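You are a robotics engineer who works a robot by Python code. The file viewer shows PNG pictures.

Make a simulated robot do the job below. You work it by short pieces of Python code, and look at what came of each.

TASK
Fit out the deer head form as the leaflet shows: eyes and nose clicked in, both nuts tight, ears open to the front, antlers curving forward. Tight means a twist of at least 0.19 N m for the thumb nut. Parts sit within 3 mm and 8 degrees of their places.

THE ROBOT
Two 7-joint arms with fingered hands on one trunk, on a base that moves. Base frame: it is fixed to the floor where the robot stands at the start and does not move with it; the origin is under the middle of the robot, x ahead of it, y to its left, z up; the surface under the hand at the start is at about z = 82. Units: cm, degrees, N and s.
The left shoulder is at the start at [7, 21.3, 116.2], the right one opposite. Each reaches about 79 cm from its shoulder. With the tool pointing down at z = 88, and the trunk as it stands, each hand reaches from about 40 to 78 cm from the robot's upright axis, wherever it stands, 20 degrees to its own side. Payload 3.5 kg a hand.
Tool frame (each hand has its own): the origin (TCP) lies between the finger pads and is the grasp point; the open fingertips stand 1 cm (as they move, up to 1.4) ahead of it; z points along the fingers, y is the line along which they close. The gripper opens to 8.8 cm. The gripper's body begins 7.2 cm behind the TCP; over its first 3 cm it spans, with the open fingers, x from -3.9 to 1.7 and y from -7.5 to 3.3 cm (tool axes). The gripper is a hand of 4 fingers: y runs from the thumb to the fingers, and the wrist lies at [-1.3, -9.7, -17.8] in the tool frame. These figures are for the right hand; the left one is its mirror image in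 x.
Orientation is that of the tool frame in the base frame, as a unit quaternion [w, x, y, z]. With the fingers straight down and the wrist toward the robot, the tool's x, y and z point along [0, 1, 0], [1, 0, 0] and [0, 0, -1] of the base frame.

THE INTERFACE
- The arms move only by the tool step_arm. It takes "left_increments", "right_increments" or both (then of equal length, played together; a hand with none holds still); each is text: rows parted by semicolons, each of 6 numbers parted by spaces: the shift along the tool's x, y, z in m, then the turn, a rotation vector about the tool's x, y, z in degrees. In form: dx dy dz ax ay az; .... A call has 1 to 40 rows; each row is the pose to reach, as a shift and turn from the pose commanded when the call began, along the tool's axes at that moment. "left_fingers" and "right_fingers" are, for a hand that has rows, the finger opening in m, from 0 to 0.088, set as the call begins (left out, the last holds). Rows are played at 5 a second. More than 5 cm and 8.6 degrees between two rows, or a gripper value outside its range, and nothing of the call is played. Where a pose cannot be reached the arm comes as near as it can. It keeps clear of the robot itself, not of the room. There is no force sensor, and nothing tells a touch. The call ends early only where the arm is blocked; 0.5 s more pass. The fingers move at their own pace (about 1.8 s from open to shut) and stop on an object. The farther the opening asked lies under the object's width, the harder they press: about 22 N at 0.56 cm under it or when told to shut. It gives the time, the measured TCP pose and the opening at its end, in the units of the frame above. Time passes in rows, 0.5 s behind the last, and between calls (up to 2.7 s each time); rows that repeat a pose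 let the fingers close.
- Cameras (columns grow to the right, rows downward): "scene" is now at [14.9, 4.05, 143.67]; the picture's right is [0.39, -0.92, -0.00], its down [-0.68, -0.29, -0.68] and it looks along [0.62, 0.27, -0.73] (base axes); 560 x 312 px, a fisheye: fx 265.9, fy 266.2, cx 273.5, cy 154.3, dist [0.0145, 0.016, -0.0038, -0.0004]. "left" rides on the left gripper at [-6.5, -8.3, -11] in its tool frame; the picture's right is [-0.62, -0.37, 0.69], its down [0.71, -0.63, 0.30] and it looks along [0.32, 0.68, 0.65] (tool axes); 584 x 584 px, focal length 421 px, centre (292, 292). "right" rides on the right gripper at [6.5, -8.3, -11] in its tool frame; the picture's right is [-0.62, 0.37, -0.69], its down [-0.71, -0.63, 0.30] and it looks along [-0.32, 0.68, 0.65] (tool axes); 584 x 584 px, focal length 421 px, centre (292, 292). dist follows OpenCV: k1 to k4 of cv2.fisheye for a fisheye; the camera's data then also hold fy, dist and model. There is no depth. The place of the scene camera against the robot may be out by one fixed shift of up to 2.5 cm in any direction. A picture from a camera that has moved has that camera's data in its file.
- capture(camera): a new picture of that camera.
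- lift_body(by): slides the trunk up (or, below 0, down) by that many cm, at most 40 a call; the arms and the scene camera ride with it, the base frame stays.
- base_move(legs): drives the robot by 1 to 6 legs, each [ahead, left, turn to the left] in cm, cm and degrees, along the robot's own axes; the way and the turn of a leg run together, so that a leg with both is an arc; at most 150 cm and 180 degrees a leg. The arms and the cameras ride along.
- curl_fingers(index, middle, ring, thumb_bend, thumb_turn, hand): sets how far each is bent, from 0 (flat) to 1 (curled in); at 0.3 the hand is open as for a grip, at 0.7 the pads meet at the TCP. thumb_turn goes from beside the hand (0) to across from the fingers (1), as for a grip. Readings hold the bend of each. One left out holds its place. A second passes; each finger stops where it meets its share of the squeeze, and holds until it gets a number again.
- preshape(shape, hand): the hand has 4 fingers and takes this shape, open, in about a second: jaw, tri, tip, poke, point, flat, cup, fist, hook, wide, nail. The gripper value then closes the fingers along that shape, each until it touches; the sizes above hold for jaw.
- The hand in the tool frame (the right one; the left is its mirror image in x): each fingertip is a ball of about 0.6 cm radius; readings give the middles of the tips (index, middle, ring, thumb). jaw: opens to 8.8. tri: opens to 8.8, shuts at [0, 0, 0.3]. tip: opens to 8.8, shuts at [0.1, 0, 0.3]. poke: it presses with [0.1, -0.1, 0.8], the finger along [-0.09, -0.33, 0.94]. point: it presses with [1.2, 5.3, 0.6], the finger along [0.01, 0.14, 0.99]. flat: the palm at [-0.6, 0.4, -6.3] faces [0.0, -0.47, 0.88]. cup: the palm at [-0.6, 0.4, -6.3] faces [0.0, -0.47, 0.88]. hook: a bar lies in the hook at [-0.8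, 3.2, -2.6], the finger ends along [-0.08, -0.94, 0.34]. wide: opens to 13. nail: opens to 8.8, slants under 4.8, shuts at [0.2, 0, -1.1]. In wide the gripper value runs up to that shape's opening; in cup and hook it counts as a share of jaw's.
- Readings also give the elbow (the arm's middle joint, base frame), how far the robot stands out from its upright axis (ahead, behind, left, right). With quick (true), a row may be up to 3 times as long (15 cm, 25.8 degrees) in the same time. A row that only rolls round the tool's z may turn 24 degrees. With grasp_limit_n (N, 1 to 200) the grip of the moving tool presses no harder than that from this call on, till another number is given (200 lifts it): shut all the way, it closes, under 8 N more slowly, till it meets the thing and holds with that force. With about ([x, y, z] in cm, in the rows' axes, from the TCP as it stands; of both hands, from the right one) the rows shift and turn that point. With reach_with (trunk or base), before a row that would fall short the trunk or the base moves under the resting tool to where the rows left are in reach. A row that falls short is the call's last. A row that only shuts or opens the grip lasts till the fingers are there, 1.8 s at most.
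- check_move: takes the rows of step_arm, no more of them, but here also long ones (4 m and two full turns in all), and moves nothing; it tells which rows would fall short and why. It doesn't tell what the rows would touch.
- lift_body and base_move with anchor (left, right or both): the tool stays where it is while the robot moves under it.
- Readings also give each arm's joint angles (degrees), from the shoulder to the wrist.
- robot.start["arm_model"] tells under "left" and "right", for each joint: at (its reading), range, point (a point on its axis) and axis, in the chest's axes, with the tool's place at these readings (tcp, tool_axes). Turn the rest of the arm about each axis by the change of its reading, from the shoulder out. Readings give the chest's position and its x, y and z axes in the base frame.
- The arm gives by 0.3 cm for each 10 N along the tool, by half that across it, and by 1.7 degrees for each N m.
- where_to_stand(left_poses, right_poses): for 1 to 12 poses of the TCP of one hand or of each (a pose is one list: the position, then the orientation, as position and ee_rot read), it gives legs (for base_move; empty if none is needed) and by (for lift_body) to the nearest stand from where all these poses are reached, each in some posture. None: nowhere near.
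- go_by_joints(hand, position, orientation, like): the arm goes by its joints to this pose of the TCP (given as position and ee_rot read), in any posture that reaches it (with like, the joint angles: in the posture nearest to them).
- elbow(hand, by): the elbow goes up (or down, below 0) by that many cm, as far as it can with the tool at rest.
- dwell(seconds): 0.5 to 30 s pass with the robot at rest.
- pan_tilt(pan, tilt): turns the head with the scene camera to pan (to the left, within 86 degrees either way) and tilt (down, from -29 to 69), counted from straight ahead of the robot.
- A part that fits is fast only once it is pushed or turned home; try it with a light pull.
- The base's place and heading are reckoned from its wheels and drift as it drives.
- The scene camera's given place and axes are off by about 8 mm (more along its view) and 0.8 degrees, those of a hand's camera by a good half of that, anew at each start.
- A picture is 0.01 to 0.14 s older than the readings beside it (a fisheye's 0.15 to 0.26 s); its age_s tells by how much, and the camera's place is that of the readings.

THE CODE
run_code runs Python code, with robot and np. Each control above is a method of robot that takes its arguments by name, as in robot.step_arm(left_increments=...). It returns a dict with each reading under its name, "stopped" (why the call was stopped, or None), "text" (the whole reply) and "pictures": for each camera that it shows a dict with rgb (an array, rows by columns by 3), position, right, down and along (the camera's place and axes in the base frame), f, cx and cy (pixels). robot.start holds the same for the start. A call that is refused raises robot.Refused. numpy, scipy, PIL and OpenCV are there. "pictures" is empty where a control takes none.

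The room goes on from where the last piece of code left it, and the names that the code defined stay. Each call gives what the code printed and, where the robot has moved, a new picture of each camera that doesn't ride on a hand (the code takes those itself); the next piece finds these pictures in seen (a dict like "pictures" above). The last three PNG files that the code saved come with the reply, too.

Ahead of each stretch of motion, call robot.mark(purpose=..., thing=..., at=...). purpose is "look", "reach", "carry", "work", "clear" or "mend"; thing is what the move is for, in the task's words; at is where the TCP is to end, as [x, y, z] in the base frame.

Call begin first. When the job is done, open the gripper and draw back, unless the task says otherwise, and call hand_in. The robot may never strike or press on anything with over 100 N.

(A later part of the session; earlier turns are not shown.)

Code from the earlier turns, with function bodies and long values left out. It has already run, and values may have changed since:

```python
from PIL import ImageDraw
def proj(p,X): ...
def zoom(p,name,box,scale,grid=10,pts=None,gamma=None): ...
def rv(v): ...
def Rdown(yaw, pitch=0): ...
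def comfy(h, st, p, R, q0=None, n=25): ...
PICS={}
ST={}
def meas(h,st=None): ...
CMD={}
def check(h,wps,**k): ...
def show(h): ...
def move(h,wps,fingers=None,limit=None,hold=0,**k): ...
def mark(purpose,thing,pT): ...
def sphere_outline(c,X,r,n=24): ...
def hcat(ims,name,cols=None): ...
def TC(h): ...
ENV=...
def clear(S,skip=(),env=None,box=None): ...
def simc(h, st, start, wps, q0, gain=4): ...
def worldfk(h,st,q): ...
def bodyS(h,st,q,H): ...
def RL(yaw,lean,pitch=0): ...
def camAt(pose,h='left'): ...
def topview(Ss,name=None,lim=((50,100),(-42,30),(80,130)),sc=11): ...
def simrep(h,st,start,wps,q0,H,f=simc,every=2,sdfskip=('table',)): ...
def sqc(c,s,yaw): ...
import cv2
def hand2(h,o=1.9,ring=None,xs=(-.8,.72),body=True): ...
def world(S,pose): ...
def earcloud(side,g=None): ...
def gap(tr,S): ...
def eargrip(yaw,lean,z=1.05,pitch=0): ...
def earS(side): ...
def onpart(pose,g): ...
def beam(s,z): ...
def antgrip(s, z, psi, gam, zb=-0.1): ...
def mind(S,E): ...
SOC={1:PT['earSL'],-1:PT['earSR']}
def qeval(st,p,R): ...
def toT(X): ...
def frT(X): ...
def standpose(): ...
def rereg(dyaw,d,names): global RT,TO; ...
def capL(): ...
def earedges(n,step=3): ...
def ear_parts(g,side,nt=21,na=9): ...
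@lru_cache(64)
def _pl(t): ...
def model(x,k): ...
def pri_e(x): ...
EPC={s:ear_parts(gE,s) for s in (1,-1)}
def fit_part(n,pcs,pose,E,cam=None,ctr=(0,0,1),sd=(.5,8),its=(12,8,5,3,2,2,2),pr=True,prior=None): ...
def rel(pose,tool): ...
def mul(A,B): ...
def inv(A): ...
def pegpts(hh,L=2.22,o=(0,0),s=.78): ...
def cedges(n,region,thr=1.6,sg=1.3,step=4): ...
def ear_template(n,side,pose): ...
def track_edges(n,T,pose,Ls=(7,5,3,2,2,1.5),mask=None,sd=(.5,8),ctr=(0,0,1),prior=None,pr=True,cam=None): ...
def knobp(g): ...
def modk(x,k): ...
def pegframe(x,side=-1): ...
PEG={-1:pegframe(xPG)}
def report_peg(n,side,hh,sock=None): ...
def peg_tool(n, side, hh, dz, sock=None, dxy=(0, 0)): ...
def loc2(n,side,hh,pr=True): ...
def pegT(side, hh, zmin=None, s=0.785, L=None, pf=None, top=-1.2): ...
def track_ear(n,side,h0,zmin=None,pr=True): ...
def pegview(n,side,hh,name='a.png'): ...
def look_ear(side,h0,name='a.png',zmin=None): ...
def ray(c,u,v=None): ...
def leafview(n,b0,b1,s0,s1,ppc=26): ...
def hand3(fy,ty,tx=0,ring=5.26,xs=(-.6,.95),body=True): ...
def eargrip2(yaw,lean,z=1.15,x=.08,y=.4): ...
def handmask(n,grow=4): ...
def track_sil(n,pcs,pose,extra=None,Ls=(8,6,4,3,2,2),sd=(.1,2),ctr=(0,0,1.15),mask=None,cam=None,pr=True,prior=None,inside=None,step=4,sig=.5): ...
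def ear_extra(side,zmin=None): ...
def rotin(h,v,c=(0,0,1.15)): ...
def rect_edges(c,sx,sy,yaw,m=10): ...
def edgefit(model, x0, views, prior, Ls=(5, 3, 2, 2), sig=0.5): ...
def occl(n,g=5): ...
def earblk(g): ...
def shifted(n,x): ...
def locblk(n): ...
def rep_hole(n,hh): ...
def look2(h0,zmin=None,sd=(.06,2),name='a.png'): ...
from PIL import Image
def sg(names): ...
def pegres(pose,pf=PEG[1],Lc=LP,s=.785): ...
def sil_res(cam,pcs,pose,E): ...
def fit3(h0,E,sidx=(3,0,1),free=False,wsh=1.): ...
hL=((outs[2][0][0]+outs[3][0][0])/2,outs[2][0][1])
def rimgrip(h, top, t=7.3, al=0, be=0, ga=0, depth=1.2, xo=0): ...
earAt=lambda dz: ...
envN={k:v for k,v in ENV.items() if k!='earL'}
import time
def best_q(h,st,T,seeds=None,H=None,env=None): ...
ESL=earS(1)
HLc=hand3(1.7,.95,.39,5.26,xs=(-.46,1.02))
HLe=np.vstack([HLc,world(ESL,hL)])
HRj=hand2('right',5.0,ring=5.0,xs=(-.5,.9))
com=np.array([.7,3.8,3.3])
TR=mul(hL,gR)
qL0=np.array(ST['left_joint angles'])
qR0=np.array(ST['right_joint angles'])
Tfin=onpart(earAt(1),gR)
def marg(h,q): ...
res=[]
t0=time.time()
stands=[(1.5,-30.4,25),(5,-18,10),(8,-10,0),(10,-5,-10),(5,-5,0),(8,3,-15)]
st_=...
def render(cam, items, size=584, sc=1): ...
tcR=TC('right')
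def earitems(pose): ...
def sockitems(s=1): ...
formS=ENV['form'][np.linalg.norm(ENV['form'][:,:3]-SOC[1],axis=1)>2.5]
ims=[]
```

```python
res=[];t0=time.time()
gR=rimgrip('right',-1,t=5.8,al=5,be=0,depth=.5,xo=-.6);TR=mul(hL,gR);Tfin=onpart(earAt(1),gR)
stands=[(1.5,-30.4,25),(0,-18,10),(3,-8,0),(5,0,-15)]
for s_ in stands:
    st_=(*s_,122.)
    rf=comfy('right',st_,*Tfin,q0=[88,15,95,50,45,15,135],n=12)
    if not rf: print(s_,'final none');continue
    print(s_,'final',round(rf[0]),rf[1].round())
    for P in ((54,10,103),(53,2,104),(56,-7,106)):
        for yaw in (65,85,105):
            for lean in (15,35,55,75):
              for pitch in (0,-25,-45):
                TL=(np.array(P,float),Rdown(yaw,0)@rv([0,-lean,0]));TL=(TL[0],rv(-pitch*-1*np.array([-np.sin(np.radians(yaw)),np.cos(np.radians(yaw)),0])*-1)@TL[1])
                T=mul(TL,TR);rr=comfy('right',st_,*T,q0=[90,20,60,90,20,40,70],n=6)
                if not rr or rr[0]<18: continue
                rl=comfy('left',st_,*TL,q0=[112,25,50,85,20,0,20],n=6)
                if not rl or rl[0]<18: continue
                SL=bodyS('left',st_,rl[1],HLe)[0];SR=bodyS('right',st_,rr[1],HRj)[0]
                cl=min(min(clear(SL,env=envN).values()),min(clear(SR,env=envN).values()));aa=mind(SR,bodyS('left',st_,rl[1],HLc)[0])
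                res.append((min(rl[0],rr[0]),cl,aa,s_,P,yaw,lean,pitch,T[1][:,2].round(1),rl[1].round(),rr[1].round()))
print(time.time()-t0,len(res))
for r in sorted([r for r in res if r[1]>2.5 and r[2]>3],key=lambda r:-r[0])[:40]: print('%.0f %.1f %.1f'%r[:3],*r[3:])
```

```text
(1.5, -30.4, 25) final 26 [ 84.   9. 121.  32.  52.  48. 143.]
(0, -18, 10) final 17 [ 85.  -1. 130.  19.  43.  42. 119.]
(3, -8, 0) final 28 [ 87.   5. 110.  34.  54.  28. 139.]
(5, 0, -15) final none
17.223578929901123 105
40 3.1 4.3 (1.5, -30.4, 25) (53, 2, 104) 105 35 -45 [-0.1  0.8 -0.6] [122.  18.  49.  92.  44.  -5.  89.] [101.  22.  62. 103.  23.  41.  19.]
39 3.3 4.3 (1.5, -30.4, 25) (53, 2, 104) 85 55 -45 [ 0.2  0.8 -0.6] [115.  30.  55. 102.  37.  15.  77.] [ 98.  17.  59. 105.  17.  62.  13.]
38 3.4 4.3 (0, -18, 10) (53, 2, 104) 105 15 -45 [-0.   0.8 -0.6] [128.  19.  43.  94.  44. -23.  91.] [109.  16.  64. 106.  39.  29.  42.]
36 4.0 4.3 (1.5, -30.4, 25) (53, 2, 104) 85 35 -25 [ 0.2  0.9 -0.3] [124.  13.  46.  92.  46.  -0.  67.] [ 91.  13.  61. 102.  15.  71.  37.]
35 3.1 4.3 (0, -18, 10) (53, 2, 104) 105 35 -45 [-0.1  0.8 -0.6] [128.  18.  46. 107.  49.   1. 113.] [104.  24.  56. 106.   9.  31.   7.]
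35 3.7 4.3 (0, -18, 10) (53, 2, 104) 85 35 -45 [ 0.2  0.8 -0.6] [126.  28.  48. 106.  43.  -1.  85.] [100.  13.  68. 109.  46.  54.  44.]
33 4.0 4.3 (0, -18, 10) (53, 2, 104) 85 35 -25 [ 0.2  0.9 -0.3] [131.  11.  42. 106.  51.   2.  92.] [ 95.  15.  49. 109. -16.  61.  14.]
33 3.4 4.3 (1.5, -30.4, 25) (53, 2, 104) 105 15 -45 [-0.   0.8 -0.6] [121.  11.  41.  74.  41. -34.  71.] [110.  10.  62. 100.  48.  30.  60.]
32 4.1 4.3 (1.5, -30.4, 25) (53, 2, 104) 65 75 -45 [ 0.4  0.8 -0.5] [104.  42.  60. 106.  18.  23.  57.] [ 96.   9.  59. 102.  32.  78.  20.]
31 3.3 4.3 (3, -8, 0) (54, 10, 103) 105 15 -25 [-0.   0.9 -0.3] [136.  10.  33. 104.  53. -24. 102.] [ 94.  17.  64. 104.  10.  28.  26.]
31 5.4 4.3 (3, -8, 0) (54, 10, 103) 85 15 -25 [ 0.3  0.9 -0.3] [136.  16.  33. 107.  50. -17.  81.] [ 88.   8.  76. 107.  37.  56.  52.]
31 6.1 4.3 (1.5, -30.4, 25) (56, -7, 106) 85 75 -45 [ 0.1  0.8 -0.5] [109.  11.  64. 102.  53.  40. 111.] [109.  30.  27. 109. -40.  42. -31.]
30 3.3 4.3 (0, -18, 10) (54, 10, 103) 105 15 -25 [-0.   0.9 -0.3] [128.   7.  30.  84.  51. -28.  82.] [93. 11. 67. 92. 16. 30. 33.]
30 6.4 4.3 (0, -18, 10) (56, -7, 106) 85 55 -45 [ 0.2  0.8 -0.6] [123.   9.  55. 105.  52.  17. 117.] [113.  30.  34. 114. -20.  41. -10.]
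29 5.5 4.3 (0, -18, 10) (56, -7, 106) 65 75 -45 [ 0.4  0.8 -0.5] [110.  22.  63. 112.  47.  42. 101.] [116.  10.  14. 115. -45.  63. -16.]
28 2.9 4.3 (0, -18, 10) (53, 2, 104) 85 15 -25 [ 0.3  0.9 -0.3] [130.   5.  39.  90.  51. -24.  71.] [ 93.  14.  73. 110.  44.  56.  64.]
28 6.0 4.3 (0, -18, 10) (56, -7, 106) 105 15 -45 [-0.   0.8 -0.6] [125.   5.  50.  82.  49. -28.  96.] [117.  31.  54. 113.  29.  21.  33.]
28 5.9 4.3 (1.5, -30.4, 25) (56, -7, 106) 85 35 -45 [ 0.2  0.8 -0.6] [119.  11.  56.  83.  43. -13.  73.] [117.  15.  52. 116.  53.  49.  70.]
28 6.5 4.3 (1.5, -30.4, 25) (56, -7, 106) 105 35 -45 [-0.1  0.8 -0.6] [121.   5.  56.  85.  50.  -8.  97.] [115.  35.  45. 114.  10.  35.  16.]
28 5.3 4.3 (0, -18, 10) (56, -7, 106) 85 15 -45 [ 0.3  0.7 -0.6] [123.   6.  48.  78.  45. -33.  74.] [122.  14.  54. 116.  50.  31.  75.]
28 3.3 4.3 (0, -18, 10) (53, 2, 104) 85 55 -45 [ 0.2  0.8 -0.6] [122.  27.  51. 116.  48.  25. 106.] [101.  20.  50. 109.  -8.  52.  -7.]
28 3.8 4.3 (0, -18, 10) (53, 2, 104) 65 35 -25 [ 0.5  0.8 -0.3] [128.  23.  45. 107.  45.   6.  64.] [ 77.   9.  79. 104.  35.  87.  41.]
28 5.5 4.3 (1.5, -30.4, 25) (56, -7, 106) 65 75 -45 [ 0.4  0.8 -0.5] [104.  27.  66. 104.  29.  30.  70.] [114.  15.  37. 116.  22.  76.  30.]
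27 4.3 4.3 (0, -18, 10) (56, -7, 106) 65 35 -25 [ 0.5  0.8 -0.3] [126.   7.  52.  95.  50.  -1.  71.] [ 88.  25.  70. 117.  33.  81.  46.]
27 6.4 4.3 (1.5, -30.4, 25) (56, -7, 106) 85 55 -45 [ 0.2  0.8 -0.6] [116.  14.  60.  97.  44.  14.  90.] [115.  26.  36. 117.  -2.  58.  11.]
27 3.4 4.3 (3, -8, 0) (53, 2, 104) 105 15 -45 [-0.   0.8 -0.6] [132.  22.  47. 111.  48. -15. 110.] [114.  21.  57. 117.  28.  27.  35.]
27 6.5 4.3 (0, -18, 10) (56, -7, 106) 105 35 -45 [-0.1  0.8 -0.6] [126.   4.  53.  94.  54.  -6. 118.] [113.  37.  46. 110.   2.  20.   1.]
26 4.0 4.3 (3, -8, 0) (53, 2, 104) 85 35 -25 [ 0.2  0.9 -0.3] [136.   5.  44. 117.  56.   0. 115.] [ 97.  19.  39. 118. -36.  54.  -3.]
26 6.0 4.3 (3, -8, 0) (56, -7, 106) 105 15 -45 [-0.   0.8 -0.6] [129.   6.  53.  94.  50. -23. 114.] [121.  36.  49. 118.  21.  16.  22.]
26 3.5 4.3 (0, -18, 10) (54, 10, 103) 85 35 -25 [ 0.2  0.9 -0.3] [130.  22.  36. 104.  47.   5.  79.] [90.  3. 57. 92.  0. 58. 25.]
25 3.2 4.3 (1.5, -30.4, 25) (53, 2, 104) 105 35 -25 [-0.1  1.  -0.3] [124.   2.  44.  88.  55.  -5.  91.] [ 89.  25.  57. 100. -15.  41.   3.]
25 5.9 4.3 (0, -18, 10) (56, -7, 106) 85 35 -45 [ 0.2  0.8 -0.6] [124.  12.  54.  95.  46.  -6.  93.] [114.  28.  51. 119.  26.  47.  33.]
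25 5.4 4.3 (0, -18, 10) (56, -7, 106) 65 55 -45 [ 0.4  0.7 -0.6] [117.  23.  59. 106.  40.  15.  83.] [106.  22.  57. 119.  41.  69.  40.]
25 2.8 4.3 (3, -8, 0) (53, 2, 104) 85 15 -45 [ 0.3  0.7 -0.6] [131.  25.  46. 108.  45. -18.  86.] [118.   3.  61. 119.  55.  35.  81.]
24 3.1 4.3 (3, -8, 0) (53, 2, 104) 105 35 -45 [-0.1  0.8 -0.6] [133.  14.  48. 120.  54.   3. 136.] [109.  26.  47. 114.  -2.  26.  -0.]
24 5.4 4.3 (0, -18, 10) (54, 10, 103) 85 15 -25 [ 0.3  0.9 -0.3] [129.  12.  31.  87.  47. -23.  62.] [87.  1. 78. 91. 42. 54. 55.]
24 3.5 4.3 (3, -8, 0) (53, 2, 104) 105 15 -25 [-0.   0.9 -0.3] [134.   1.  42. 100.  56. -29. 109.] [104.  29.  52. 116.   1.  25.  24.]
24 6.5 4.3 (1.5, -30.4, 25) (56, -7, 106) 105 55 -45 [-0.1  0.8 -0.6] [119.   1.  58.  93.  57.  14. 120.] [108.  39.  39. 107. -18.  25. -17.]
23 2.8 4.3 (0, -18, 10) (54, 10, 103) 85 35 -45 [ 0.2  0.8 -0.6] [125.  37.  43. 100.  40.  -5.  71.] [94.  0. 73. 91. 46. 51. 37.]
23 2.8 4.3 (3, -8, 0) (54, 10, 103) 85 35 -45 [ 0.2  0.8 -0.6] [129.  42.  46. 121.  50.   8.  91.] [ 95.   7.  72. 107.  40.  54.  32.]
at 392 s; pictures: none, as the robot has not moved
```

```python
ENV.pop('earL',None)
st=standpose()
def RLp(yaw,lean,pitch):
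    return rv(-pitch*np.array([-np.sin(np.radians(yaw)),np.cos(np.radians(yaw)),0]))@RL(yaw,lean)
print(RLp(85,35,-25)[:,1])
c0=CMD['left']
wps=[(c0[0]+[-.7,-.4,3.5],RL(-19,-5)),(np.array([55,11,98.]),RL(0,15)),(np.array([53,5,101.]),RL(30,35))]
simrep('left',st,c0,wps,qL0,HLe,every=1,sdfskip=())
check('left',wps,v=2,w=4)
# right hand riding along in the turn
for hd in (-25,-10,0,10,20,25):
    S=bodyS('right',(st[0]+(hd+25)/50*2.5,st[1]+(hd+25)/50*2.4,hd,st[3]),qR0,hand2('right',2.6))[0];cl=clear(S);k=min(cl,key=cl.get);print(hd,k,round(cl[k],1),'low',(S[:,2]-S[:,3]).min().round(1))
```

```text
[ 0.08  0.9  -0.42]
0 [59.4 16.  90.7] earblk 1.0 e 0.00 [131.  56. -54.  80. -44.  -1. -51.]
1 [58.6 15.3 93.1] earblk 1.9 e 0.00 [137.  55. -60.  81. -47.  -6. -45.]
2 [57.7 14.2 94.5] earblk 2.2 e 0.00 [141.  53. -63.  84. -49.  -7. -40.]
3 [56.7 13.1 95.8] earblk 2.6 e 0.00 [145.  52. -66.  88. -50.  -8. -35.]
4 [55.8 11.9 97. ] earblk 3.5 e 0.00 [148.  50. -69.  92. -51.  -7. -30.]
5 [55.  10.7 98. ] eyeblk 3.7 e 0.01 [149.  48. -72.  96. -53.  -6. -25.]
6 [54.5  9.6 98.7] eyeblk 3.3 e 0.01 [150.  47. -73. 100. -55.  -2. -21.]
7 [54.2  8.5 99.3] eyeblk 3.3 e 0.01 [150.  45. -74. 105. -57.   2. -17.]
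8 [53.8  7.3 99.8] eyeblk 3.4 e 0.01 [150.  43. -75. 110. -59.   6. -14.]
9 [ 53.4   6.2 100.4] eyeblk 3.6 e 0.01 [150.  42. -76. 115. -60.  10. -10.]
10 [ 53.1   5.3 100.8] antR 3.8 e 0.00 [150.  41. -76. 118. -61.  13.  -8.]
11 [ 53.   5. 101.] antR 3.8 e 0.01 [149.  40. -76. 120. -62.  15.  -7.]
20 rows: every row is in reach
left fingertips at the last pose, as now bent (base frame): [[49.6, 25.2, 100.6], [48.2, 25.4, 99.8], [49.5, 29.3, 99.5], [46.9, 23.4, 100.5]]
-25 table 26.2 low 105.2
-10 table 24.6 low 105.2
0 table 23.6 low 105.2
10 form 16.3 low 105.2
20 form 9.8 low 105.2
25 top 7.3 low 105.2
at 392 s; pictures: scene
```

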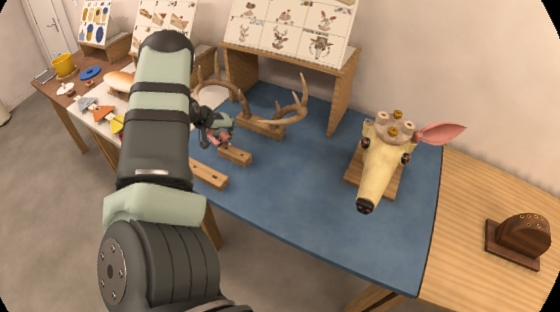

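```python
mark('mend','ear',wps[0][0])
r=move('left',wps[:1],v=1.0,w=3)
show('left');n=capL();print(n,ST['left_fingertips'],ST['left_bend'])
hcat([zoom(PICS['L126'],None,(150,200,450,584),2.8,0,gamma=.8),zoom(PICS[n],None,(150,200,450,584),2.8,0,gamma=.8)],'a.png')
```

```text
left at [58.9  15.69 92.74] err [-0.07 -0.05 -0.18] rot err [-0.11 -0.14 -0.28] open 1.68 q [135.8, 55.7, -59.2, 78.7, -47.9, -6.4, -46.1]
left at [58.9  15.69 92.74] err [-0.07 -0.05 -0.18] rot err [-0.11 -0.14 -0.28] open 1.68 q [135.8, 55.7, -59.2, 78.7, -47.9, -6.4, -46.1]
L127 [[-0.46, 2.07, 0.64], [1.02, 1.33, 0.55], [2.35, 5.26, -0.05], [0.39, -0.95, 0.05]] [0.54, 0.61, 0.27, 0.66, 1.0]
at 393 s; pictures: scene, a.png
```

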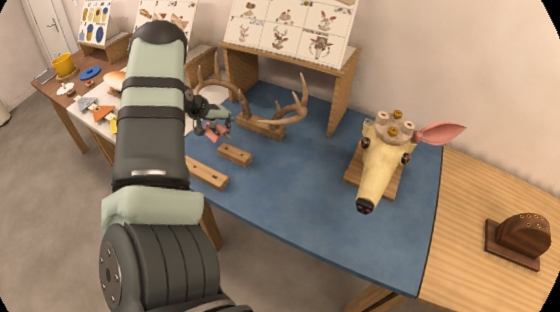

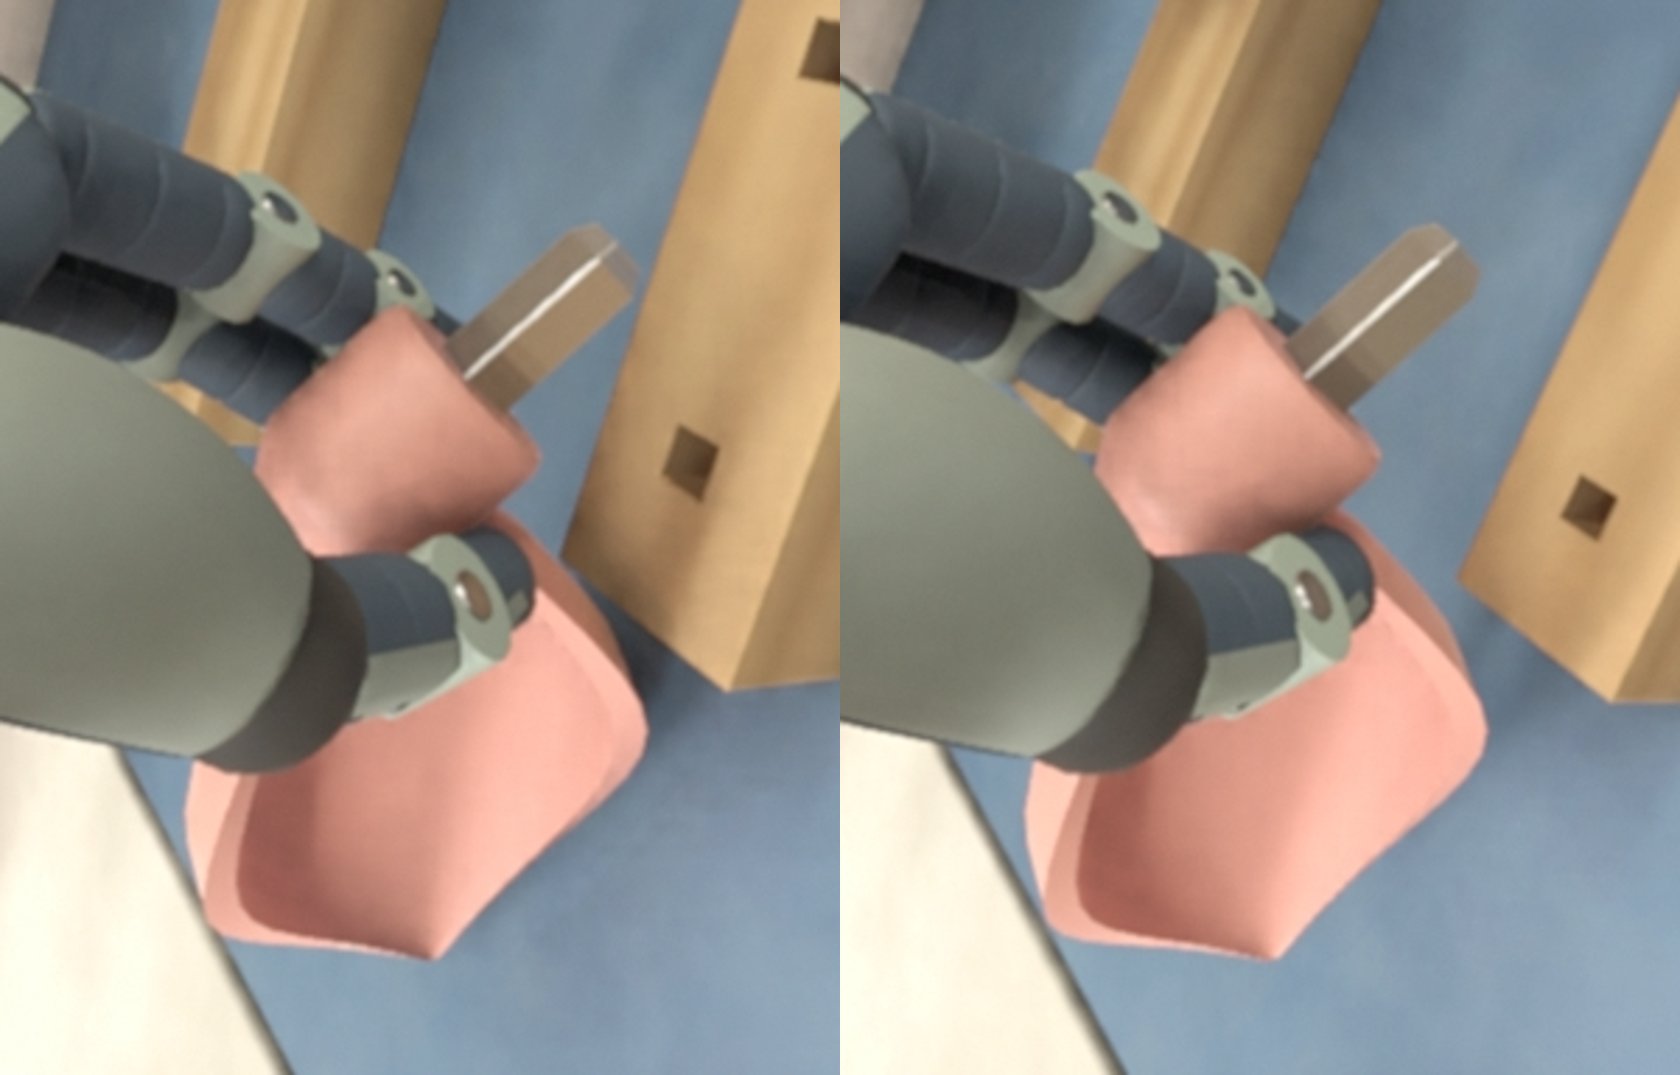

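```python
qL0=np.array(ST['left_joint angles']);c0=CMD['left']
def basesim(h,st0,st1,T,q0,H,n=10):
    q=np.array(q0,float);out=[]
    for f in np.linspace(0,1,n+1)[1:]:
        s_=tuple(np.array(st0)*(1-f)+np.array(st1)*f);o=simc(h,s_,T,[T],q);q,e=o[-1];out.append((q,e,min(clear(bodyS(h,s_,q,H)[0]).values())))
    return out
for st2 in ((4,-28,25,122.),(5,-26,20,122.),(3,-29,30,122.)):
    rf=comfy('right',st2,*Tfin,q0=[88,15,95,50,45,15,135],n=12);print(st2,'final',round(rf[0]),rf[1].round())
    for P,yaw,lean,pit in (((53,2,102),85,35,-25),((53,2,100),85,25,-40),((54,4,99),75,30,-35),((54,-1,100),80,40,-35),((53,4,99),90,20,-30)):
        TL=(np.array(P,float),RLp(yaw,lean,pit));T=mul(TL,TR)
        rr=comfy('right',st2,*T,q0=[90,20,60,90,20,40,70],n=8);rl=comfy('left',st2,*TL,q0=[112,25,50,85,20,0,20],n=8);r0=comfy('left',st,*TL,n=10)
        SL=bodyS('left',st2,rl[1],HLe)[0];SR=bodyS('right',st2,rr[1],HRj)[0];cl=clear(SL);cr=clear(SR);k=min(cl,key=cl.get);k2=min(cr,key=cr.get)
        print('  ',P,yaw,lean,pit,'L',round(rl[0]),k,round(cl[k],1),'R',round(rr[0]),rr[1].round(),k2,round(cr[k2],1),'now:',(round(r0[0]),r0[1].round()) if r0 else None)
```

```text
(4, -28, 25, 122.0) final 19 [ 78.  17. 128.  51.  63.  56. 153.]
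   (53, 2, 102) 85 35 -25 L 36 antR 2.9 R 36 [ 91.  13.  54. 108.   7.  77.  35.] antR 5.5 now: (13, array([ 44., 115., 129., 131.,  66.,  20.,  62.]))
   (53, 2, 100) 85 25 -40 L 40 antR 2.8 R 16 [106.  -7.  55. 103.  68.  47. 100.] antR 7.4 now: (26, array([ 50., 115., 120., 118.,  58.,  -1.,  46.]))
   (54, 4, 99) 75 30 -35 L 43 antR 3.0 R 27 [63.  8. 96. 94. 47. 88. 33.] antR 7.2 now: (28, array([ 55., 116., 112., 116.,  53.,   3.,  33.]))
   (54, -1, 100) 80 40 -35 L 41 antR 2.5 R 33 [ 84.  20.  65. 111.  24.  81.  31.] antR 6.9 now: (14, array([ 56., 114., 113., 130.,  53.,  20.,  55.]))
   (53, 4, 99) 90 20 -30 L 33 antR 4.1 R 38 [ 75.  15.  84. 102.  41.  69.  44.] antR 8.0 now: (25, array([131.,  15., -67., 119., -39.,  -2.,  82.]))
(5, -26, 20, 122.0) final 20 [ 79.  13. 127.  51.  63.  56. 152.]
   (53, 2, 102) 85 35 -25 L 35 antR 2.9 R 32 [ 92.   9.  52. 109.   4.  76.  35.] antR 5.5 now: (13, array([ 44., 115., 129., 131.,  66.,  20.,  62.]))
   (53, 2, 100) 85 25 -40 L 44 antR 2.8 R 15 [104.  -8.  58. 104.  69.  49.  97.] antR 7.4 now: (26, array([ 50., 115., 120., 118.,  58.,  -1.,  46.]))
   (54, 4, 99) 75 30 -35 L 46 antR 3.0 R 28 [64.  5. 93. 96. 47. 87. 34.] antR 7.2 now: (28, array([ 55., 116., 112., 116.,  53.,   3.,  33.]))
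   (54, -1, 100) 80 40 -35 L 36 antR 2.5 R 32 [ 86.  16.  62. 112.  21.  80.  31.] antR 6.9 now: (14, array([ 56., 114., 113., 130.,  53.,  20.,  55.]))
   (53, 4, 99) 90 20 -30 L 38 antR 4.1 R 35 [ 75.  12.  82. 103.  40.  69.  43.] antR 8.0 now: (25, array([131.,  15., -67., 119., -39.,  -2.,  82.]))
(3, -29, 30, 122.0) final 17 [ 78.  23. 129.  53.  65.  57. 155.]
   (53, 2, 102) 85 35 -25 L 31 antR 2.9 R 35 [ 92.  18.  54. 109.  10.  78.  39.] antR 5.5 now: (13, array([ 44., 115., 129., 131.,  66.,  20.,  62.]))
   (53, 2, 100) 85 25 -40 L 33 antR 2.8 R 17 [108.  -5.  50. 104.  67.  45. 104.] antR 7.4 now: (26, array([ 50., 115., 120., 118.,  58.,  -1.,  46.]))
   (54, 4, 99) 75 30 -35 L 35 antR 3.0 R 9 [101. -14.  49.  90.  75.  47. 113.] antR 7.2 now: (28, array([ 55., 116., 112., 116.,  53.,   3.,  33.]))
   (54, -1, 100) 80 40 -35 L 36 antR 2.5 R 32 [ 84.  25.  66. 112.  27.  81.  34.] antR 6.9 now: (14, array([ 56., 114., 113., 130.,  53.,  20.,  55.]))
   (53, 4, 99) 90 20 -30 L 26 antR 4.1 R 37 [ 78.  19.  81. 103.  47.  68.  53.] antR 8.0 now: (25, array([131.,  15., -67., 119., -39.,  -2.,  82.]))
at 393 s; pictures: none, as the robot has not moved
```

```python
TL=(np.array([53.5,4,99.]),RLp(85,22,-28));T=mul(TL,TR)
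for s_ in ((1.5,-30.4,25),(1.5,-30.4,35),(4,-28,25),(4,-28,35),(5,-22,20),(5,-22,30),(7,-18,15),(7,-18,25)):
    st2=(*s_,122.)
    a=comfy('right',st2,*Tfin,q0=[88,15,95,50,45,15,135],n=12);b=comfy('right',st2,*Tfin,q0=[124,12,2,74,19,-4,-129],n=12)
    rr=comfy('right',st2,*T,q0=[85,15,70,100,25,70,40],n=8);rl=comfy('left',st2,*TL,q0=[112,25,50,85,20,0,20],n=8)
    f=lambda r:(round(r[0]),r[1].round().astype(int).tolist()) if r else None
    print(s_,'sup',f(a),'pro',f(b),'\n       R',f(rr),'L',f(rl))
wps=[(np.array([55,11,98.]),RL(5,8)),TL]
simrep('left',st,c0,wps,qL0,HLe,every=2,sdfskip=())
check('left',wps,v=3,w=7)
```

```text
(1.5, -30.4, 25) sup (26, [84, 9, 121, 32, 52, 48, 143]) pro (18, [110, -5, 17, 45, 30, -19, -135]) 
       R (36, [70, 13, 85, 92, 22, 71, 24]) L (32, [116, 9, 41, 76, 45, -16, 53])
(1.5, -30.4, 35) sup (17, [78, 28, 129, 53, 65, 55, 155]) pro (30, [119, 7, 10, 66, 26, -10, -129]) 
       R (38, [67, 26, 89, 102, 22, 77, 25]) L (18, [108, -5, 51, 56, 52, -19, 42])
(4, -28, 25) sup (19, [78, 17, 128, 51, 63, 56, 153]) pro (24, [117, 1, 23, 63, 33, -8, -136]) 
       R (38, [67, 16, 86, 101, 18, 77, 21]) L (33, [119, 10, 43, 86, 45, -11, 59])
(4, -28, 35) sup (8, [72, 32, 137, 65, 76, 61, 164]) pro (34, [125, 11, 13, 78, 29, -3, -130]) 
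       R (33, [65, 29, 89, 110, 21, 82, 25]) L (21, [111, -2, 53, 70, 52, -14, 49])
(5, -22, 20) sup (16, [76, 20, 129, 59, 68, 55, 156]) pro (26, [121, 3, 23, 71, 30, -4, -137]) 
       R (33, [71, 20, 80, 111, 20, 77, 26]) L (34, [123, 11, 43, 98, 47, -7, 71])
(5, -22, 30) sup (4, [71, 34, 136, 72, 80, 57, 167]) pro (35, [128, 12, 12, 85, 25, 1, -132]) 
       R (26, [69, 31, 82, 118, 26, 83, 33]) L (24, [116, 1, 53, 84, 53, -9, 62])
(7, -18, 15) sup (12, [75, 20, 129, 66, 72, 55, 159]) pro (27, [123, 4, 26, 77, 29, -1, -139]) 
       R (28, [75, 19, 74, 116, 22, 78, 32]) L (35, [127, 13, 43, 109, 48, -3, 81])
(7, -18, 25) sup (1, [71, 34, 134, 78, 83, 55, 171]) pro (35, [130, 12, 15, 90, 25, 4, -134]) 
       R (20, [72, 30, 77, 124, 28, 84, 38]) L (26, [121, 3, 52, 98, 52, -5, 74])
0 [58.5 15.2 93.5] earblk 2.2 e 0.00 [137.  54. -61.  82. -47.  -5. -44.]
2 [56.5 12.8 96.1] earblk 3.5 e 0.00 [145.  47. -66.  95. -46.  -1. -34.]
4 [55.  10.7 98. ] eyeblk 3.7 e 0.00 [148.  41. -69. 104. -44.   2. -23.]
6 [54.7  9.6 98.2] eyeblk 3.2 e 0.00 [147.  38. -68. 109. -39.   5.  -8.]
8 [54.5  8.5 98.4] eyeblk 3.1 e 0.00 [147.  34. -66. 112. -34.   7.   7.]
10 [54.2  7.4 98.5] eyeblk 3.2 e 0.00 [146.  31. -63. 115. -29.   7.  23.]
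12 [54.   6.2 98.7] antR 3.8 e 0.00 [146.  28. -61. 118. -24.   5.  39.]
14 [53.7  5.1 98.8] antR 3.6 e 0.00 [146.  25. -59. 119. -20.   3.  55.]
16 [53.5  4.2 99. ] antR 3.5 e 0.00 [146.  23. -57. 120. -18.  -1.  68.]
18 rows: every row is in reach
left fingertips at the last pose, as now bent (base frame): [[48.7, 25.1, 97.5], [47.6, 23.8, 97.4], [45.3, 26.7, 95.6], [48.5, 22.2, 99.1]]
at 393 s; pictures: scene
```

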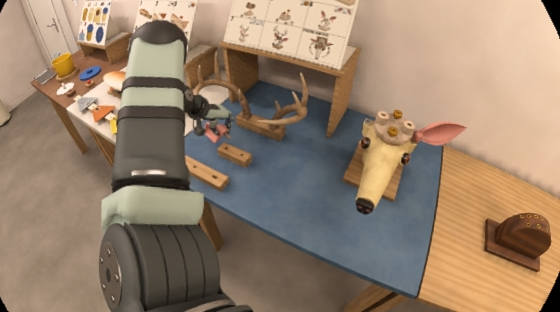

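```python
st2=(4,-28,28,122.)
TL=(np.array([53.5,4,99.5]),RLp(85,22,-28));T=mul(TL,TR)
wpsL=[(np.array([55,11,98.5]),RL(5,8)),TL]
qL1=simc('left',st,c0,wpsL,qL0)[-1][0]
o=basesim('left',st,st2,TL,qL1,HLe)
for q,e,c in o: print(q.round(),round(e,2),round(c,1))
qL2=o[-1][0];SL=bodyS('left',st2,qL2,HLc)[0]
pR2=worldfk('right',st2,qR0);print(pR2[0],pR2[1])
back=lambda T,d:(T[0]-T[1][:,2]*d,T[1])
wpsR=[back(T,12),back(T,5),T]
oo=simc('right',st2,pR2,wpsR,qR0)
for i,(q,e) in enumerate(oo):
    S,p,R=bodyS('right',st2,q,HRj);cl=clear(S);k=min(cl,key=cl.get)
    if i%2==0 or i==len(oo)-1: print(i,p.round(1),k,round(cl[k],1),'arm',round(mind(S,SL),1),'e %.2f'%e,q.round())
topview([SL,S,world(ESL,mul(TL,hL))],'a.png',lim=((0,90),(-60,35),(80,150)),sc=8)
```

```text
[144.  17. -49. 120. -17.  -2.  74.] 0.01 3.3
[141.  12. -42. 118. -16.  -3.  78.] 0.01 3.3
[139.   8. -35. 116. -15.  -5.  81.] 0.01 3.3
[138.   3. -29. 113. -14.  -6.  84.] 0.01 3.3
[136.  -1. -23. 110. -13.  -9.  86.] 0.01 3.3
[135.  -5. -17. 106. -11. -11.  88.] 0.01 3.3
[134.  -8. -11. 102.  -9. -13.  89.] 0.01 3.3
[133. -11.  -5.  97.  -6. -16.  89.] 0.0 3.3
[132. -13.   1.  92.  -3. -19.  88.] 0.0 3.3
[130. -16.   6.  87.  -0. -22.  86.] 0.0 3.3
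[ 60.48 -29.36 109.06] [[-0.62  0.78 -0.05]
 [ 0.24  0.25  0.94]
 [ 0.74  0.57 -0.35]]
0 [ 59.9 -28.5 108.7] top 5.2 arm 28.4 e 0.00 [114.  87.  30. 115. -34. -11. -52.]
2 [ 57.2 -24.4 107. ] form 6.7 arm 25.0 e 0.01 [109.  80.  29. 126. -41.  10. -50.]
4 [ 54.5 -20.4 105.4] form 5.9 arm 21.4 e 0.01 [ 99.  67.  31. 133. -54.  33. -50.]
6 [ 51.8 -16.3 103.8] form 6.7 arm 17.4 e 0.00 [ 83.  52.  44. 137. -70.  54. -58.]
8 [ 49.1 -12.3 102.1] form 9.5 arm 13.9 e 0.00 [  22.   26.  115.  135.  -79.   62. -115.]
10 [ 47.7  -7.6 100.2] antR 11.6 arm 10.7 e 0.00 [   8.   -6.  133.  126.  -79.   55. -140.]
12 [49.4 -1.7 97.9] antR 8.2 arm 5.8 e 0.01 [  15.   -5.  130.  110.  -67.   54. -118.]
14 [50.3  1.4 96.6] antR 7.6 arm 4.3 e 0.00 [  20.   -4.  127.  100.  -61.   55. -105.]
at 393 s; pictures: a.png
```

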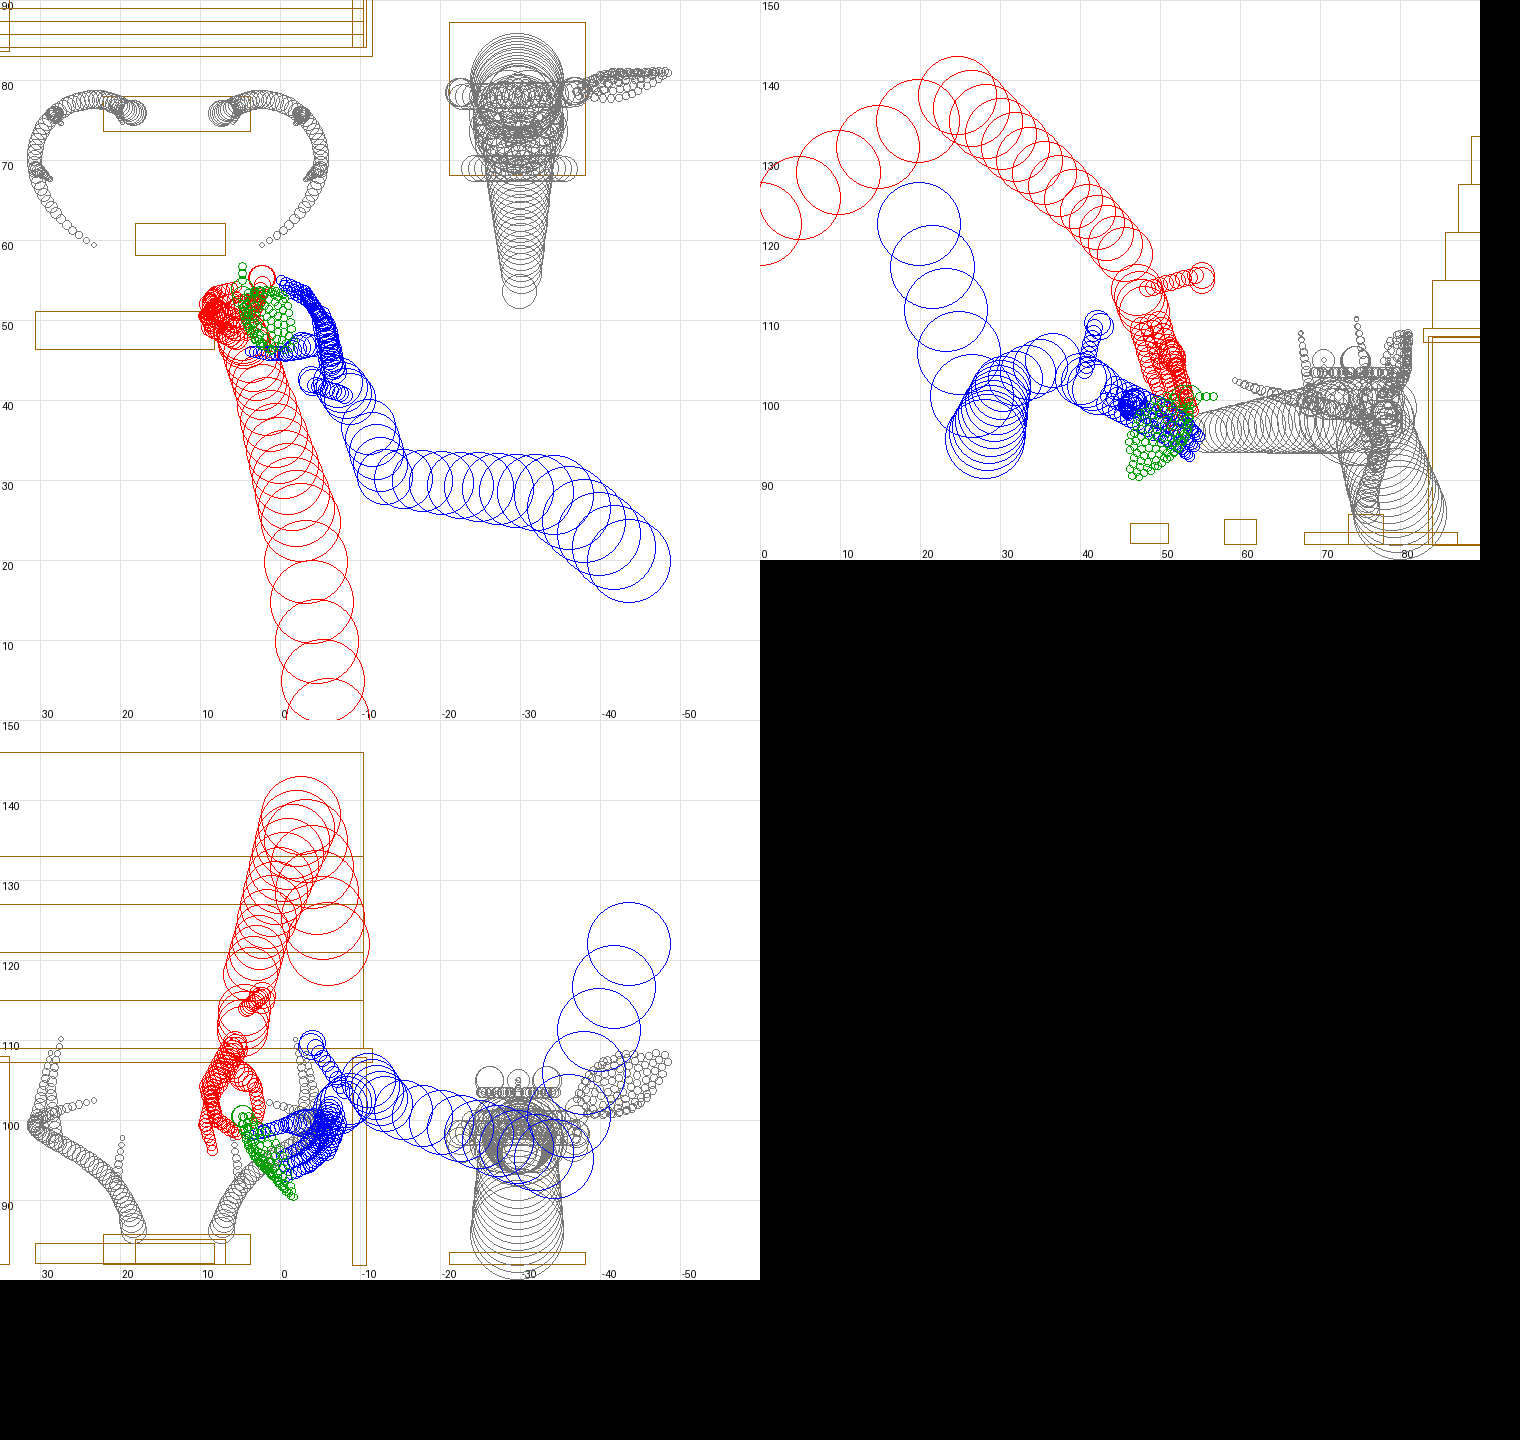

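```python
res=[];t0=time.time()
for P in ((55,-8,99),(54,-4,98),(52,0,98),(55,-9,103)):
    for yaw in (70,85,100):
        for lean in (45,60,75):
            for pit in (-25,-45):
                TL=(np.array(P,float),RLp(yaw,lean,pit));T=mul(TL,TR)
                rr=comfy('right',st2,*T,q0=[109,30,27,109,-20,42,-20],n=6)
                rl=comfy('left',st2,*TL,q0=[115,20,50,100,30,20,80],n=6)
                if not rr or not rl: continue
                SL=bodyS('left',st2,rl[1],HLe)[0];SR=bodyS('right',st2,rr[1],HRj)[0]
                cl=min(clear(SL).values());cr=min(min(clear(SR).values()),min(clear(world(HRj,back(T,6))).values()))
                r0=comfy('left',st,*TL,q0=qL1,n=6)
                res.append((min(rl[0],rr[0]),cl,cr,P,yaw,lean,pit,mul(TL,hL)[0]+mul(TL,hL)[1]@com,rl[1].round(),rr[1].round(),(round(r0[0])) if r0 else None))
print(time.time()-t0)
for r in sorted([r for r in res if r[1]>2.8 and r[2]>3.5],key=lambda r:-r[0])[:25]: print('%.0f %.1f %.1f'%r[:3],*r[3:7],r[7].round(),*r[8:])
```

```text
6.4314141273498535
33 5.3 6.4 (52, 0, 98) 85 60 -45 [52. -3. 96.] [106.  24.  55. 109.  35.  34.  84.] [ 95.  17.  31. 111. -44.  70. -26.] 6
32 5.9 4.6 (52, 0, 98) 100 60 -45 [53. -3. 96.] [109.  11.  54. 107.  52.  36. 116.] [ 85.  35.  48. 107. -34.  40. -40.] 3
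31 5.1 3.9 (54, -4, 98) 85 75 -45 [55. -7. 96.] [ 92.  16.  68. 106.  48.  56.  98.] [ 80.  39.  45. 108. -53.  41. -61.] 4
31 5.3 6.8 (52, 0, 98) 100 45 -45 [52. -3. 96.] [112.  15.  53. 104.  44.  19.  98.] [ 94.  29.  45. 113. -16.  56. -11.] 7
29 4.6 6.2 (54, -4, 98) 85 60 -45 [54. -7. 96.] [102.  17.  61. 105.  41.  35.  89.] [ 90.  28.  33. 113. -55.  62. -42.] 6
29 4.8 7.9 (52, 0, 98) 85 45 -45 [51. -3. 96.] [110.  23.  54. 103.  35.  13.  75.] [ 81.  27.  65. 115.   5.  78.  -1.] 12
29 5.9 4.8 (52, 0, 98) 85 75 -45 [53. -3. 96.] [ 97.  23.  60. 111.  38.  54.  93.] [ 82.  29.  43. 106. -55.  48. -59.] 4
28 4.6 6.1 (54, -4, 98) 100 45 -45 [54. -7. 96.] [110.   8.  57.  99.  48.  18. 102.] [ 97.  36.  38. 116. -24.  51. -16.] 7
27 4.4 8.5 (54, -4, 98) 70 60 -45 [53. -7. 96.] [102.  24.  59. 103.  26.  24.  65.] [ 94.  19.  37. 116. -22.  88.  -6.] 11
25 5.3 6.2 (52, 0, 98) 70 75 -45 [52. -3. 96.] [100.  31.  51. 111.  10.  40.  63.] [100.   2.  21. 110. -36.  86. -10.] 10
25 5.8 4.4 (55, -8, 99) 85 60 -45 [ 55. -11.  97.] [103.   9.  63. 102.  47.  34.  96.] [ 86.  41.  39. 119. -55.  54. -53.] 4
25 4.4 8.0 (54, -4, 98) 85 45 -45 [53. -7. 96.] [108.  16.  57.  99.  39.  14.  79.] [ 91.  31.  50. 119.  -5.  74.  -0.] 11
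25 4.8 7.7 (52, 0, 98) 70 60 -45 [51. -3. 96.] [105.  30.  52. 106.  21.  21.  61.] [ 87.  17.  50. 112. -12.  90.  -8.] 14
24 5.6 4.3 (55, -8, 99) 100 45 -45 [ 55. -11.  97.] [110.   2.  61.  96.  53.  17. 106.] [102.  42.  31. 120. -29.  46. -20.] 6
23 7.6 4.6 (55, -9, 103) 85 75 -45 [ 56. -12. 101.] [108.  -0.  63. 105.  60.  44. 124.] [ 93.  50.  37. 120. -49.  38. -59.] None
22 5.7 5.7 (55, -8, 99) 70 60 -45 [ 54. -11.  97.] [101.  18.  63. 102.  32.  26.  70.] [104.  15.  21. 122. -34.  88.  -3.] 8
22 4.7 5.0 (52, 0, 98) 100 45 -25 [52. -2. 95.] [115.  -1.  50. 100.  59.  19. 106.] [ 69.  32.  56. 102. -50.  40. -35.] 5
21 5.8 6.6 (55, -8, 99) 70 45 -45 [ 53. -10.  97.] [107.  14.  59.  94.  34.   5.  64.] [ 78.  36.  66. 123.  -6.  93.  -8.] 14
21 4.4 9.8 (54, -4, 98) 70 45 -45 [52. -6. 96.] [107.  19.  56.  95.  31.   4.  59.] [ 71.  29.  73. 116.  -0.  94.  -7.] 17
20 4.7 8.3 (52, 0, 98) 85 45 -25 [51. -2. 95.] [114.  10.  51. 104.  49.  25.  82.] [ 92.  -2.  15. 102. -64.  84.   0.] 5
20 5.6 5.1 (55, -8, 99) 85 45 -45 [ 54. -11.  97.] [108.   9.  61.  97.  43.  14.  84.] [100.  34.  36. 124. -21.  72.  -6.] 9
19 4.7 7.0 (54, -4, 98) 70 75 -45 [54. -7. 96.] [ 96.  25.  59. 108.  18.  43.  68.] [104.  -4.   5. 113. -51.  86.  -7.] 8
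19 6.8 4.0 (55, -9, 103) 70 60 -25 [ 55. -11. 100.] [110.   8.  63. 106.  49.  38.  79.] [  19.   31.  112.  116.  -65.   30. -101.] None
18 7.2 6.9 (55, -9, 103) 85 60 -45 [ 55. -12. 101.] [111.   7.  63. 104.  50.  29. 103.] [101.  41.  29. 126. -52.  57. -45.] None
18 6.9 6.8 (55, -9, 103) 100 45 -45 [ 55. -12. 101.] [116.   1.  62.  97.  54.  11. 109.] [113.  44.  29. 126. -21.  46. -14.] 4
at 393 s; pictures: none, as the robot has not moved
```

```python
TL=(np.array([53,-1.5,98.5]),RLp(85,55,-45));T=mul(TL,TR)
for mid in [(np.array([53.5,6,99.]),RLp(30,25,-15)),(np.array([53,3,99.]),RLp(45,35,-30))]:
    wpsL=[(np.array([55.5,11.5,98.5]),RL(0,8)),mid]
    o=simc('left',st,c0,wpsL,qL0);qL1=o[-1][0];print('mid',qL1.round(),'min clr',min(min(clear(bodyS('left',st,q,HLe)[0]).values()) for q,e in o[1:]).round(1),max(e for q,e in o))
    o=basesim('left',st,st2,mid,qL1,HLe);qL2=o[-1][0];print('after turn',qL2.round(),max(x[1] for x in o))
    o=simc('left',st2,mid,[TL],qL2);qL3=o[-1][0];print('handover',qL3.round(),'min clr',min(min(clear(bodyS('left',st2,q,HLe)[0]).values()) for q,e in o).round(1),max(e for q,e in o))
SL=bodyS('left',st2,qL3,HLc)[0]
wpsR=[(back(T,14)[0]+[2,0,1],T[1]),back(T,6),T]
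oo=simc('right',st2,pR2,wpsR,qR0)
for i,(q,e) in enumerate(oo):
    S,p,R=bodyS('right',st2,q,HRj);cl=clear(S);k=min(cl,key=cl.get)
    if i%2==0 or i==len(oo)-1: print(i,p.round(1),k,round(cl[k],1),'arm',round(mind(S,SL),1),'e %.2f'%e,q.round())
topview([SL,S,world(ESL,mul(TL,hL))],'a.png',lim=((0,90),(-60,35),(80,150)),sc=8)
```

```text
mid [147.  36. -69. 110. -44.  -2.   9.] min clr 2.9 0.004132546356819193
after turn [124.  -9.  -5.  81. -25. -13.  32.] 0.009729100277778853
handover [125.   0.  27. 107.  12.  21. 102.] min clr 2.8 0.004986369500507701
mid [148.  36. -68. 112. -45.  -6.  32.] min clr 2.8 0.0032483880168170678
after turn [124.  -8.  -3.  84. -28. -15.  56.] 0.008750919701934817
handover [126.  -2.  24. 107.   9.  20. 104.] min clr 3.0 0.004429775693618157
0 [ 59.7 -28.3 108.7] top 5.3 arm 26.0 e 0.00 [115.  87.  31. 116. -32. -10. -53.]
2 [ 56.5 -23.7 107. ] form 7.5 arm 20.5 e 0.00 [113.  81.  30. 130. -32.  18. -55.]
4 [ 53.3 -19.1 105.3] form 8.2 arm 15.4 e 0.00 [104.  64.  33. 139. -43.  49. -54.]
6 [ 51.6 -14.1 102. ] form 8.7 arm 10.5 e 0.01 [ 92.  46.  41. 134. -59.  65. -61.]
8 [51.7 -8.7 97.9] antR 8.1 arm 5.8 e 0.01 [ 84.  34.  46. 121. -56.  67. -55.]
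10 [52.3 -5.7 95.9] antR 6.6 arm 4.3 e 0.00 [ 80.  31.  52. 114. -45.  66. -47.]
at 393 s; pictures: a.png
```

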